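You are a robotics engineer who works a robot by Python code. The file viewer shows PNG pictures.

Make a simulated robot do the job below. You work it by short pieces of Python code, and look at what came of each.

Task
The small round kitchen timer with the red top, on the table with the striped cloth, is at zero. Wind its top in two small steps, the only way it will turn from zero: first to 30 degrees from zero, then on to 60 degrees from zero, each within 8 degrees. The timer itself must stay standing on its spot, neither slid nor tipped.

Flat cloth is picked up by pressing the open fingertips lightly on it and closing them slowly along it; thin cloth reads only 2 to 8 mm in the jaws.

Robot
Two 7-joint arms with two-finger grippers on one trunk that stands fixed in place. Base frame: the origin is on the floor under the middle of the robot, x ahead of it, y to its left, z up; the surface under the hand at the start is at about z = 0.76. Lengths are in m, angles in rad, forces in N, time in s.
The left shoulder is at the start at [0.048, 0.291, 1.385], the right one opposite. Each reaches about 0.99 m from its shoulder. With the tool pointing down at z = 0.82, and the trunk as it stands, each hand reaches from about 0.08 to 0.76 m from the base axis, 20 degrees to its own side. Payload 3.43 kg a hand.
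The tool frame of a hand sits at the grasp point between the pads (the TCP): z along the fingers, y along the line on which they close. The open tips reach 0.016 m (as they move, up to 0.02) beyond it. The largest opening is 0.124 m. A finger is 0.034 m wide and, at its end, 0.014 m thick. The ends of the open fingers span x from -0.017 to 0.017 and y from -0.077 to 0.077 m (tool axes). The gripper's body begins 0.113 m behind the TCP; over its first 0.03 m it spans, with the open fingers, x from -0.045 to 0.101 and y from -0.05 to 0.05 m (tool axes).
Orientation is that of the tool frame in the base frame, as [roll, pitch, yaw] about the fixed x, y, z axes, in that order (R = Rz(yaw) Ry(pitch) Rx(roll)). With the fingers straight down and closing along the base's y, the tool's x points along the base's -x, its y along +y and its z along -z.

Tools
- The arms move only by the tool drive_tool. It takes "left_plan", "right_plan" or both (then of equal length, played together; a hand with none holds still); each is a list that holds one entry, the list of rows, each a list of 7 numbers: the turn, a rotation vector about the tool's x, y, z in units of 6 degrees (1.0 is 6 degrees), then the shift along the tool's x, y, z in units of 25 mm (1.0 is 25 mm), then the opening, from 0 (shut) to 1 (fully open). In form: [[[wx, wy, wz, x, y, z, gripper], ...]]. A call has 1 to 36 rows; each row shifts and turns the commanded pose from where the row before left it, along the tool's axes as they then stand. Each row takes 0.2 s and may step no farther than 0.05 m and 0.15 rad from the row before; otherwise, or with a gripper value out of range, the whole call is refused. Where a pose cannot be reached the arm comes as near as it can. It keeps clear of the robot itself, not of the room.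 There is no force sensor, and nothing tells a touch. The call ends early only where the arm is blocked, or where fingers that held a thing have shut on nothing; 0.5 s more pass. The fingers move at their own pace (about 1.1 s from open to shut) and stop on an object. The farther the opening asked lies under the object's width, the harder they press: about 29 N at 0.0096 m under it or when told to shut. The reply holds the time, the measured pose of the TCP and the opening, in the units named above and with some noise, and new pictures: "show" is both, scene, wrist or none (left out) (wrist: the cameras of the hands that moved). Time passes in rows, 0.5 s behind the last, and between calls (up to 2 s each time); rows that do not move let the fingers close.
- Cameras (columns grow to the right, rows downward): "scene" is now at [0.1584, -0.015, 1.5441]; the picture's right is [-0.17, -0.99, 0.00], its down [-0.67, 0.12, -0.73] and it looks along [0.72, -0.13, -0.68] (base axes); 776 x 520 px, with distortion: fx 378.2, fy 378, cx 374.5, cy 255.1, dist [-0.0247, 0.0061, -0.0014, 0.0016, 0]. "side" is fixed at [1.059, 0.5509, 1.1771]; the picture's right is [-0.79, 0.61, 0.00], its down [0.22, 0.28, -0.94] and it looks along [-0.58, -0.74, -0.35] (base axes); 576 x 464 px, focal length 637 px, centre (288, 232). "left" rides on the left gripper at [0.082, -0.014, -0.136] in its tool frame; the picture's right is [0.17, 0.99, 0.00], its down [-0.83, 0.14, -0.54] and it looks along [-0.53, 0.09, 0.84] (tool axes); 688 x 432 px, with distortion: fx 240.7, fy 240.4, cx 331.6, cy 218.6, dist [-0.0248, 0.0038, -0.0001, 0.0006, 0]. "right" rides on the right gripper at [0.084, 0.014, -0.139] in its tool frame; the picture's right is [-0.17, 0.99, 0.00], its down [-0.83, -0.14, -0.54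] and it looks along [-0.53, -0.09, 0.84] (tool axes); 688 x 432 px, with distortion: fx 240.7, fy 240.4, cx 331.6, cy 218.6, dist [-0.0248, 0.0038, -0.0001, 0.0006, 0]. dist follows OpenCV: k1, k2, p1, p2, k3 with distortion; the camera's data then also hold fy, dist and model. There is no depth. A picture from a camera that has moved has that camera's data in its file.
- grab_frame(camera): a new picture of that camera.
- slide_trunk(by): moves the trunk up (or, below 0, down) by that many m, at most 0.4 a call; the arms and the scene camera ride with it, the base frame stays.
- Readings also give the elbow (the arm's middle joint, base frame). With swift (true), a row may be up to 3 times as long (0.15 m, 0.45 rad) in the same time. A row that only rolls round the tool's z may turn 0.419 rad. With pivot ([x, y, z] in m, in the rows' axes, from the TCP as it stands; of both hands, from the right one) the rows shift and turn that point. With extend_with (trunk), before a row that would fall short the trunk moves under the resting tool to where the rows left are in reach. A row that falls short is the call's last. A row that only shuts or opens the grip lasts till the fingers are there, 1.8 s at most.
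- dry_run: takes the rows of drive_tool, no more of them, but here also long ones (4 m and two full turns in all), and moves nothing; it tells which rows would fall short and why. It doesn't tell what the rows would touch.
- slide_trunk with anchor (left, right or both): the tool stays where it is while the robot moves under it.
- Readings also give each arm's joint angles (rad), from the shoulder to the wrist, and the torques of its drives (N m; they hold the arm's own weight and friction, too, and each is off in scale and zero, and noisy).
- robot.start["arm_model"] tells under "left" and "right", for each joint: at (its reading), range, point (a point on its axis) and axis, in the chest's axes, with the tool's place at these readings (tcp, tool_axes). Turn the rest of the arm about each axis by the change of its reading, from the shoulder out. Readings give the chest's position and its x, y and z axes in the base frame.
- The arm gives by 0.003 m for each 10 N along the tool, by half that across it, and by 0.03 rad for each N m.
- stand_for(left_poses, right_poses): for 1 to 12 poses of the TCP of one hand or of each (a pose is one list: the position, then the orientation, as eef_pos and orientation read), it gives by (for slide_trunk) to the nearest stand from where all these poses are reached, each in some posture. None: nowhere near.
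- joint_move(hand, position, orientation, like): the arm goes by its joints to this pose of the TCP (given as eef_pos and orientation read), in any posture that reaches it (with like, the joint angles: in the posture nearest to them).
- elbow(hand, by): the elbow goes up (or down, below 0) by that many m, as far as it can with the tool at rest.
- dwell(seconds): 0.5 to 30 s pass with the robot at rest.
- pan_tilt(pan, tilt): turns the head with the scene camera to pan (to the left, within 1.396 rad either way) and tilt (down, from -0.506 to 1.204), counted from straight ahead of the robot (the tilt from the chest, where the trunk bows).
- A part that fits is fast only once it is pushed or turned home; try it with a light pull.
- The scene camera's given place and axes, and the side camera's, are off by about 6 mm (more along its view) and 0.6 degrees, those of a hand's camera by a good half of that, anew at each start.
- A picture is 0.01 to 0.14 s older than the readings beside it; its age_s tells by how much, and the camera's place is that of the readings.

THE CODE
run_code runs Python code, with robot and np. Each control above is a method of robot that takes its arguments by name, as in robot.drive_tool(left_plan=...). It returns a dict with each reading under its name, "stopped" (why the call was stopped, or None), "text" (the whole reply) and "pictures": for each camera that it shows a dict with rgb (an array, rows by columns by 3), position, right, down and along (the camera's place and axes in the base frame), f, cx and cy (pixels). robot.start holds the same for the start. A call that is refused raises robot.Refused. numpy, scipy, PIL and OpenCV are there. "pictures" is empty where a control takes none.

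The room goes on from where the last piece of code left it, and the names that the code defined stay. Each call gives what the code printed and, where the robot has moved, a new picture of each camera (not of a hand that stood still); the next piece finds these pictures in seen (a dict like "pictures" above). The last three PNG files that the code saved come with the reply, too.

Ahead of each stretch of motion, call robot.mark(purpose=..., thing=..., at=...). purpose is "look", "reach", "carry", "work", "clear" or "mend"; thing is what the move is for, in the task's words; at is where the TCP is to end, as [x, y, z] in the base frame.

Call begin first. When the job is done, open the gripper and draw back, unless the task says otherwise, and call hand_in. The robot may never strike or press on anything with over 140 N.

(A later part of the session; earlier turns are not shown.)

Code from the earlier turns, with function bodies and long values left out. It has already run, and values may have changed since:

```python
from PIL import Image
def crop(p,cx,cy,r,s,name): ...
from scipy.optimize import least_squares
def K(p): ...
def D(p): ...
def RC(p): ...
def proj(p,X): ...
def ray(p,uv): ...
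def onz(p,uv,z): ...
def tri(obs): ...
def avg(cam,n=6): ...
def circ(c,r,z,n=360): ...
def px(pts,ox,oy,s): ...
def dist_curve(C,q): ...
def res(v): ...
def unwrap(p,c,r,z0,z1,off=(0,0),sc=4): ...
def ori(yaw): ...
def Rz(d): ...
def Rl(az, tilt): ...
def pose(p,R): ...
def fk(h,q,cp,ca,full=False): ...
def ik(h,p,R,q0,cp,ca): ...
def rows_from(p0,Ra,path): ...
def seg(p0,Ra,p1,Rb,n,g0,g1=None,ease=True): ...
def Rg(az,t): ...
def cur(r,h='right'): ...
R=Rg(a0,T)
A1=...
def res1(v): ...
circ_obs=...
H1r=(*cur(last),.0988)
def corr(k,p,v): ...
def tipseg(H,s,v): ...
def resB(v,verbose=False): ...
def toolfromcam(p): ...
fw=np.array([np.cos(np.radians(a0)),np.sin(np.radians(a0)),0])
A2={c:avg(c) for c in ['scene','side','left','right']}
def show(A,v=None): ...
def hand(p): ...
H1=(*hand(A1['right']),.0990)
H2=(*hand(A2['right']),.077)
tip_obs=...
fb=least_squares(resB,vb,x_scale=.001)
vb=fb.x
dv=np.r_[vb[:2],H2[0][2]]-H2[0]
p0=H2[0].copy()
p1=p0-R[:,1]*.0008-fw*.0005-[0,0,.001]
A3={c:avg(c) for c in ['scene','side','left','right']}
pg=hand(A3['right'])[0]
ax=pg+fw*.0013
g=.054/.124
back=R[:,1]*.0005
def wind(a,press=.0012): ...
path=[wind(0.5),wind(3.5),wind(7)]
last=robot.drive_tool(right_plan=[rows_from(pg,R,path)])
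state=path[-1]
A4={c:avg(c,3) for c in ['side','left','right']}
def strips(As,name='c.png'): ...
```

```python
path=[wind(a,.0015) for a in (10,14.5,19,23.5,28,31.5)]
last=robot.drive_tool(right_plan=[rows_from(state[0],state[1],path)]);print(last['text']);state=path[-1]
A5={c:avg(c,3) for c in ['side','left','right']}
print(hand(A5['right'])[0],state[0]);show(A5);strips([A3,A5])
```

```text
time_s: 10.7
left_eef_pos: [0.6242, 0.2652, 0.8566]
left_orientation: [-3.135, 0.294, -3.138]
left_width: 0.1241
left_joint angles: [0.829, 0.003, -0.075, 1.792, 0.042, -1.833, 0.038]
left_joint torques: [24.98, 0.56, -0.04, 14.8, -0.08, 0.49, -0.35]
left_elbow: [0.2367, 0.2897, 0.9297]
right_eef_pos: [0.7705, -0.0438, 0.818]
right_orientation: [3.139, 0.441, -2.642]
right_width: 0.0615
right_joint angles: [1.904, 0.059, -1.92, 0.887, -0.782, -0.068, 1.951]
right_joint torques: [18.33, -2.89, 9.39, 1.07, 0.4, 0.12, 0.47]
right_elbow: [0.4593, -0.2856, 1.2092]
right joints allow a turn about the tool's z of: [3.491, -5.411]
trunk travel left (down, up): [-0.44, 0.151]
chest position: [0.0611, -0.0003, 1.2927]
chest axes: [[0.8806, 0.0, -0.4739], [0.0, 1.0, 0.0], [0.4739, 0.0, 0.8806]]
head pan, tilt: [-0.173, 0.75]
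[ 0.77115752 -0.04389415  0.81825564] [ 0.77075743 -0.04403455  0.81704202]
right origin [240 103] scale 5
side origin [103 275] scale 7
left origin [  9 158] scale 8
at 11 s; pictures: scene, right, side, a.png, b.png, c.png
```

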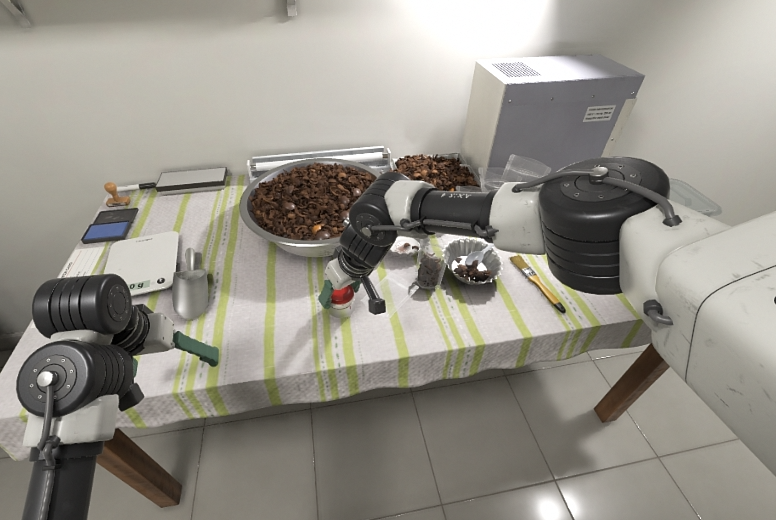

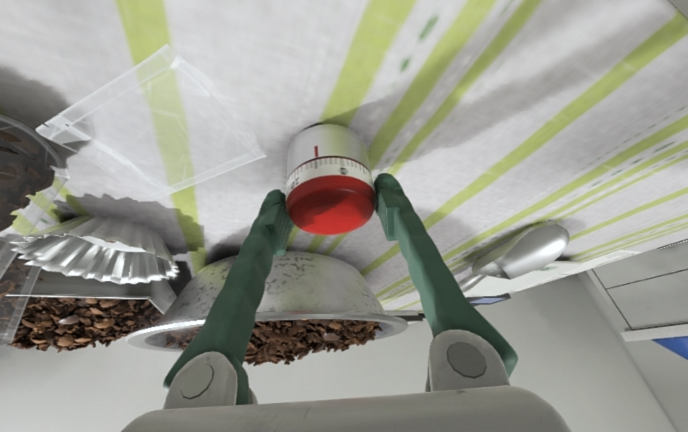

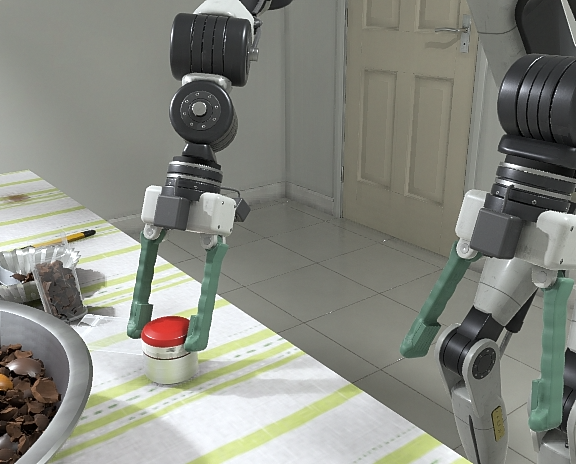

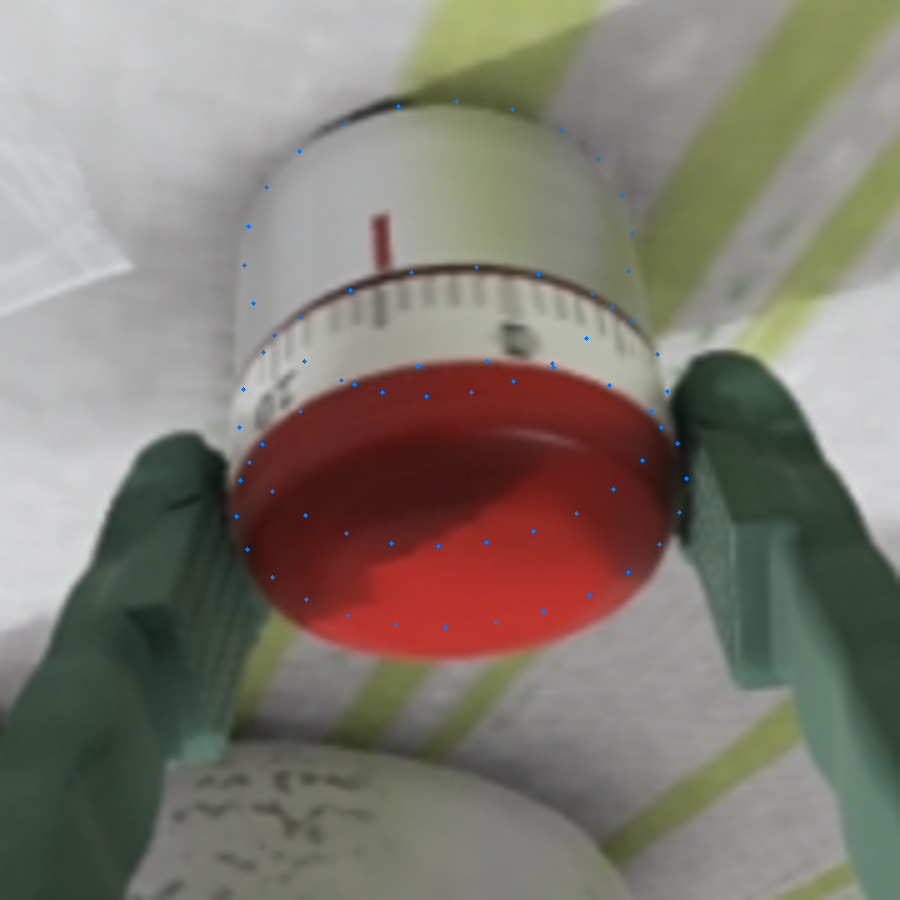

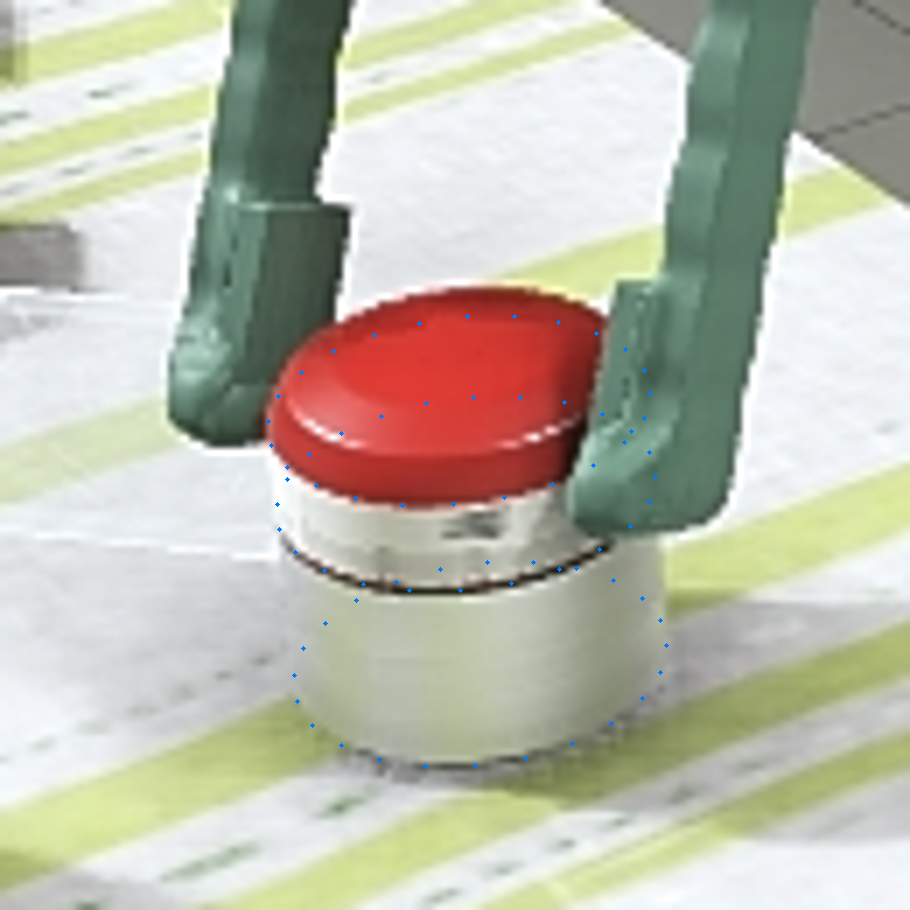

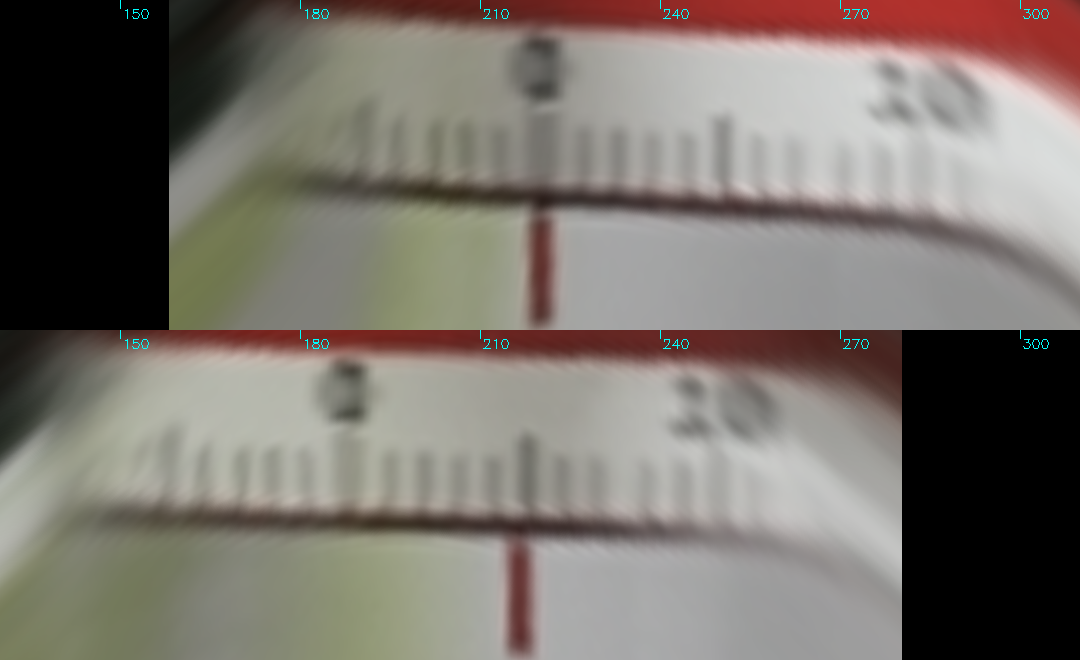

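```python
path=[wind(a,.0017) for a in (34,38,42.5,47,51.5,56,60,63)]
rp=rows_from(state[0],state[1],path)
d=robot.dry_run(right_plan=[rp])['text'];print(d)
if d.startswith('every'):
    r=robot.dwell(seconds=2.0);print(r['time_s'])
    robot.mark(purpose="work",thing="the timer's top, wound on to 60 degrees",at=[float(x) for x in path[-1][0]])
    last=robot.drive_tool(right_plan=[rp]);print(last['text']);state=path[-1]
    A6={c:avg(c,3) for c in ['side','left','right']}
    print(hand(A6['right'])[0],state[0]);show(A6);strips([A5,A6])
```

```text
every row is in reach
12.7
time_s: 14.6
left_eef_pos: [0.6242, 0.2651, 0.8567]
left_orientation: [-3.135, 0.294, -3.138]
left_width: 0.1241
left_joint angles: [0.829, 0.003, -0.075, 1.791, 0.042, -1.833, 0.04]
left_joint torques: [24.85, -0.17, 0.1, 14.15, -0.07, 0.49, -0.4]
left_elbow: [0.2367, 0.2897, 0.9297]
right_eef_pos: [0.7702, -0.0434, 0.818]
right_orientation: [3.14, 0.436, 3.088]
right_width: 0.0615
right_joint angles: [1.845, -0.086, -1.775, 0.714, -0.991, -0.337, 2.391]
right_joint torques: [17.78, -3.39, 7.9, 2.97, 0.26, 0.61, 0.47]
right_elbow: [0.4498, -0.2284, 1.193]
right joints allow a turn about the tool's z of: [3.142, -5.934]
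trunk travel left (down, up): [-0.44, 0.151]
chest position: [0.0611, -0.0003, 1.2927]
chest axes: [[0.8806, -0.0001, -0.4739], [0.0001, 1.0, -0.0001], [0.4739, 0.0, 0.8806]]
head pan, tilt: [-0.173, 0.75]
[ 0.77267219 -0.04360438  0.8177143 ] [ 0.77060167 -0.04334621  0.81684202]
right origin [240 102] scale 5
side origin [103 275] scale 7
left origin [  9 158] scale 8
at 15 s; pictures: scene, right, side, a.png, b.png, c.png
```

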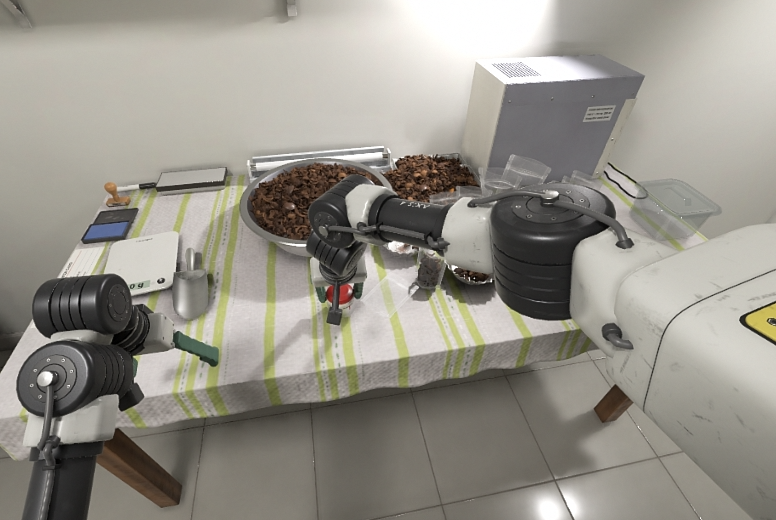

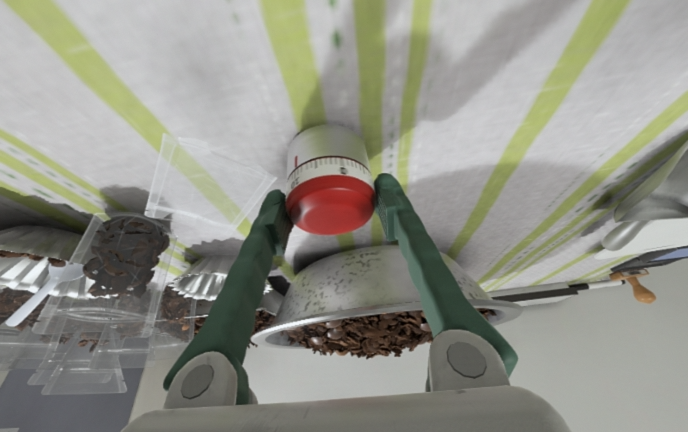

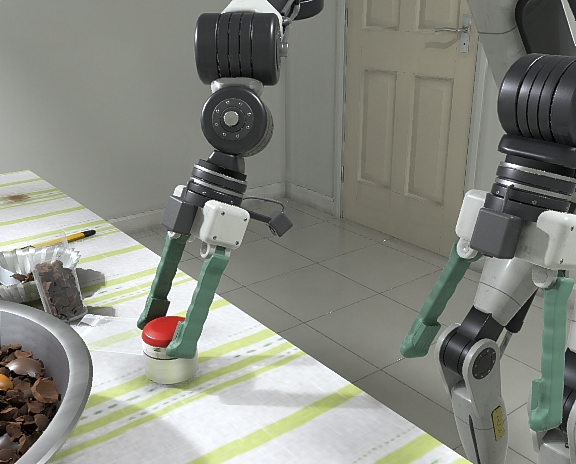

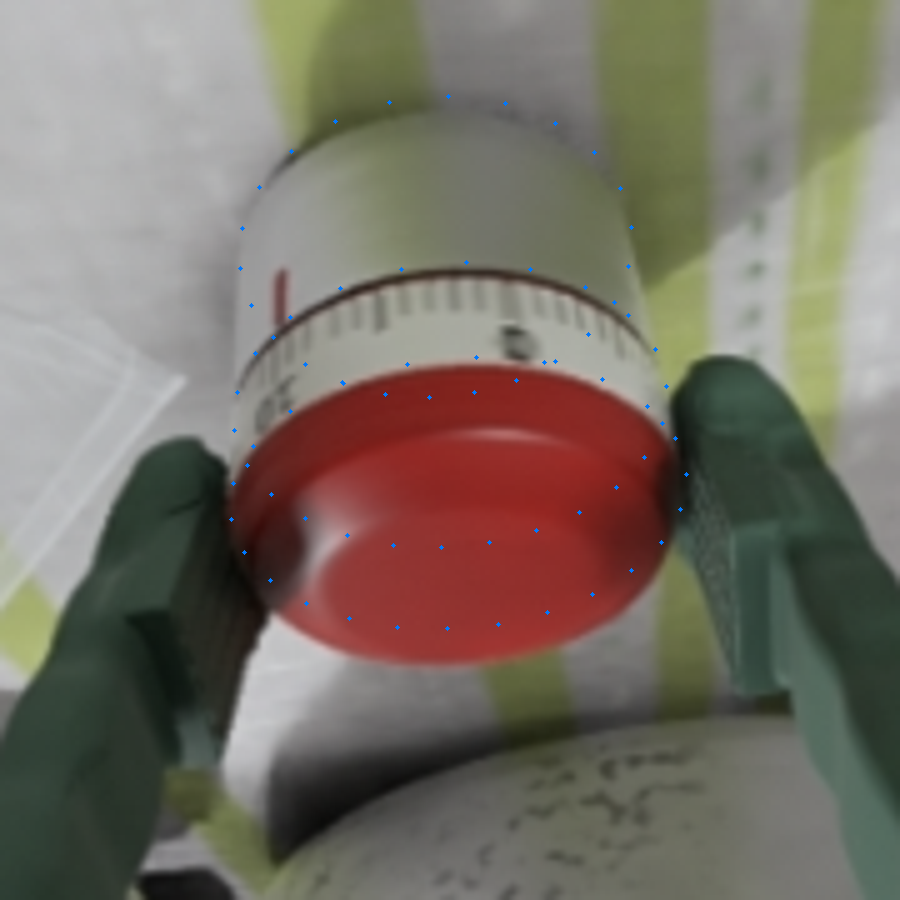

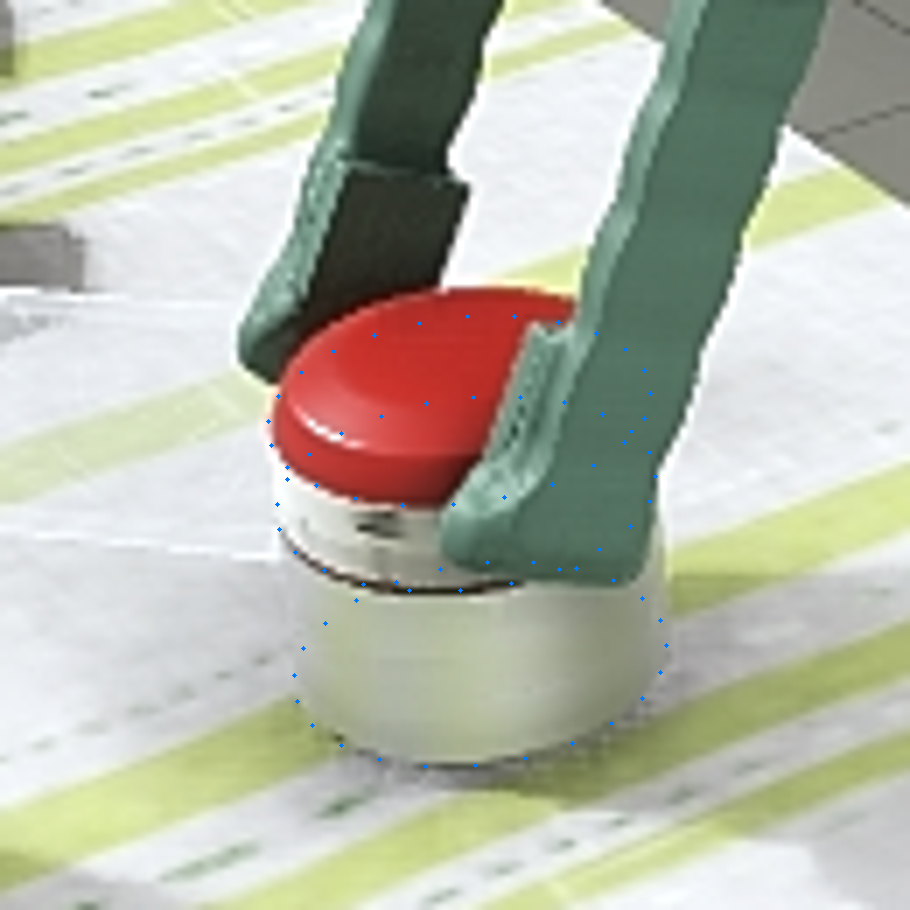

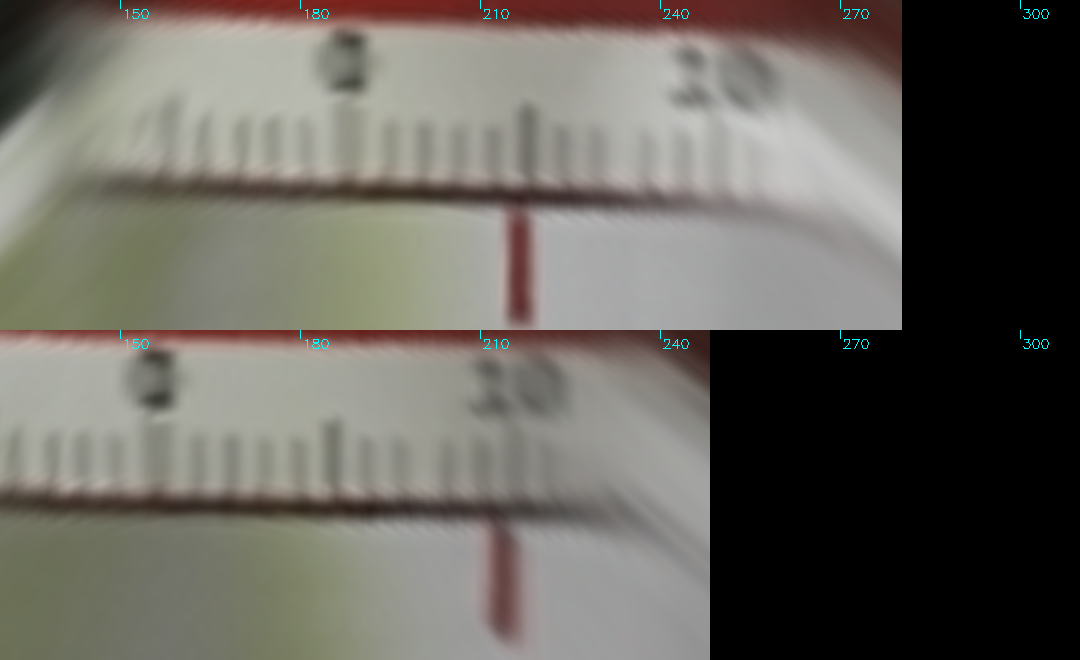

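```python
ps,Rs,_=state
pu=ps+[0,0,.0012]; pe=pu-Rs[:,2]*.12
path=[(pu,Rs,.62),(pu,Rs,.8)]+seg(pu,Rs,pe,Rs,7,.8,1.)
rp=rows_from(ps,Rs,path)
d=robot.dry_run(right_plan=[rp])['text'];print(d)
if d.startswith('every'):
    robot.mark(purpose="clear",thing="the kitchen timer",at=[float(x) for x in pe])
    last=robot.drive_tool(right_plan=[rp]);print(last['text'])
    A7={c:avg(c,4) for c in ['side','left','right']}
    show(A7);strips([A2,A6,A7])
```

```text
every row is in reach
time_s: 17.2
left_eef_pos: [0.6245, 0.2651, 0.8565]
left_orientation: [-3.135, 0.294, -3.138]
left_width: 0.1241
left_joint angles: [0.831, 0.002, -0.075, 1.794, 0.042, -1.836, 0.038]
left_joint torques: [24.95, 0.84, 0.04, 14.23, -0.09, 0.45, -0.34]
left_elbow: [0.2367, 0.2924, 0.9317]
right_eef_pos: [0.7196, -0.0398, 0.9267]
right_orientation: [-3.138, 0.436, 3.09]
right_width: 0.1214
right_joint angles: [2.019, 0.052, -1.681, 1.176, -1.274, -0.403, 2.712]
right_joint torques: [19.77, -1.51, 12.75, 2.93, 0.15, -0.47, 0.55]
right_elbow: [0.4654, -0.2784, 1.2597]
right joints allow a turn about the tool's z of: [0.349, -2.269]
trunk travel left (down, up): [-0.44, 0.151]
chest position: [0.06, 0.0004, 1.2919]
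chest axes: [[0.8799, 0.0, -0.4752], [0.0, 1.0, 0.0], [0.4752, 0.0, 0.8799]]
head pan, tilt: [-0.173, 0.75]
right origin [240  54] scale 5
side origin [103 275] scale 7
left origin [  9 158] scale 8
at 17 s; pictures: scene, right, side, a.png, b.png, c.png
```

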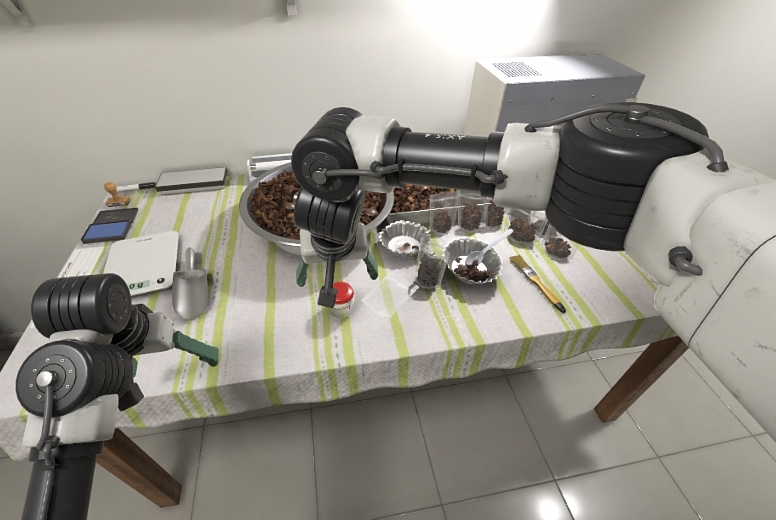

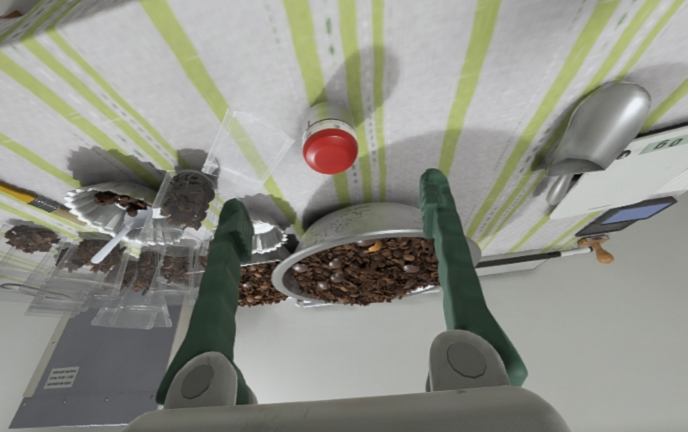

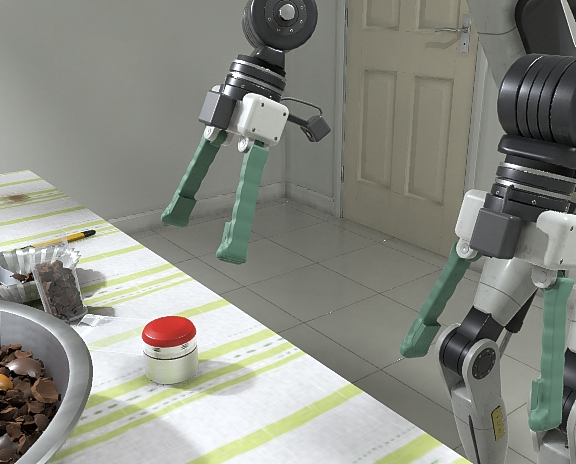

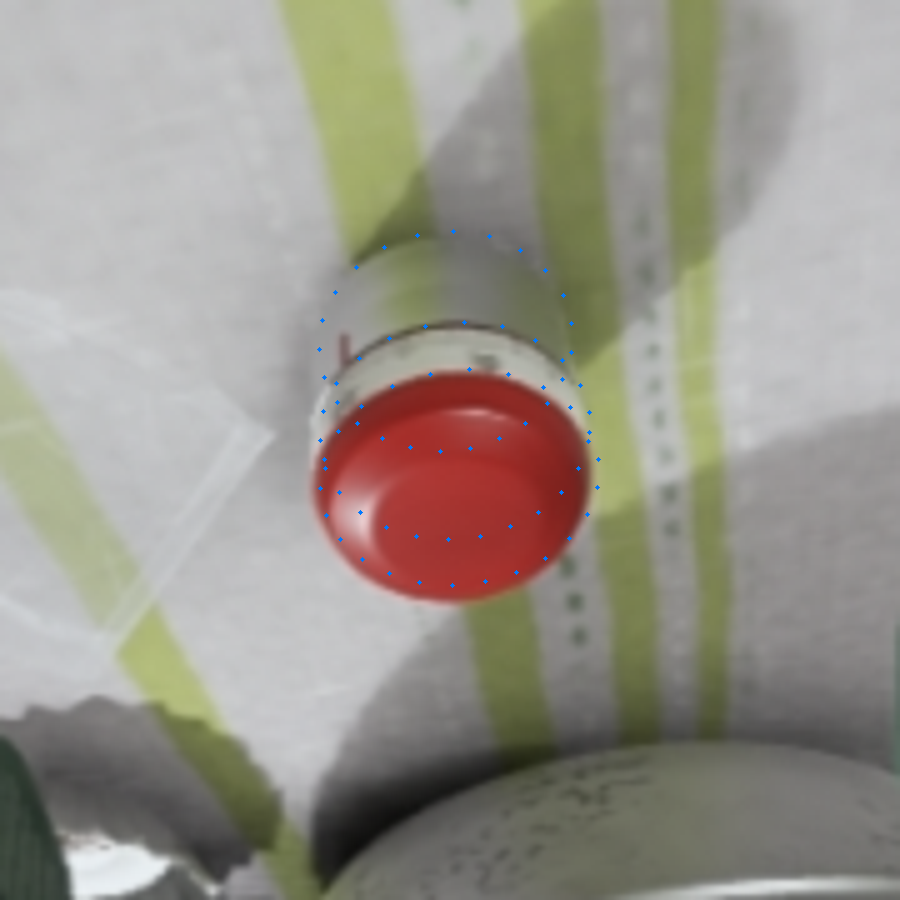

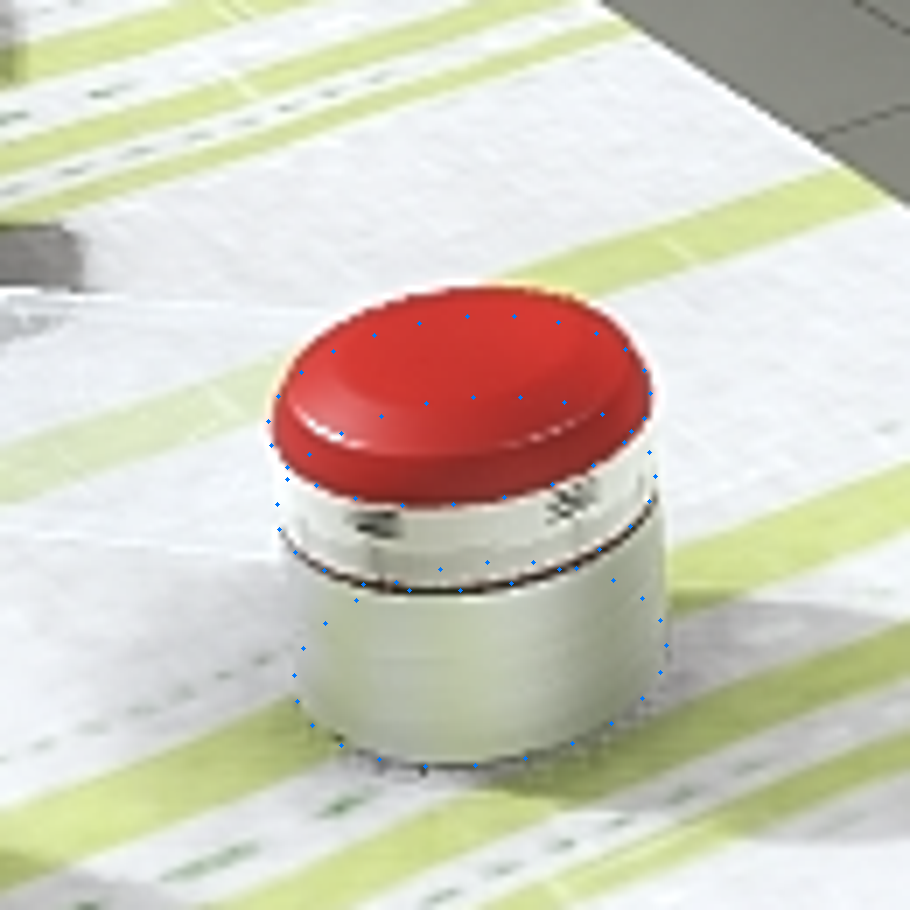

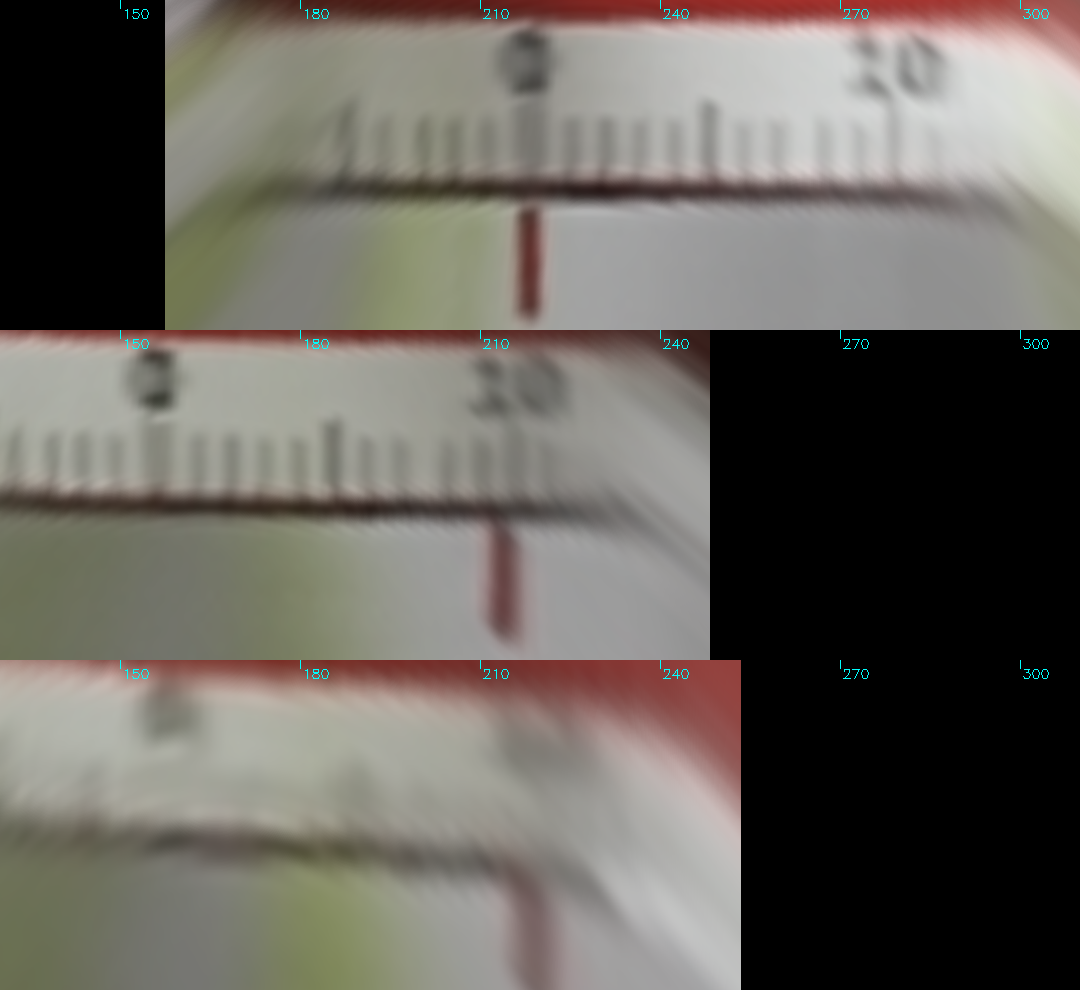

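Request:
hand_in()

```text
Handed in.
```

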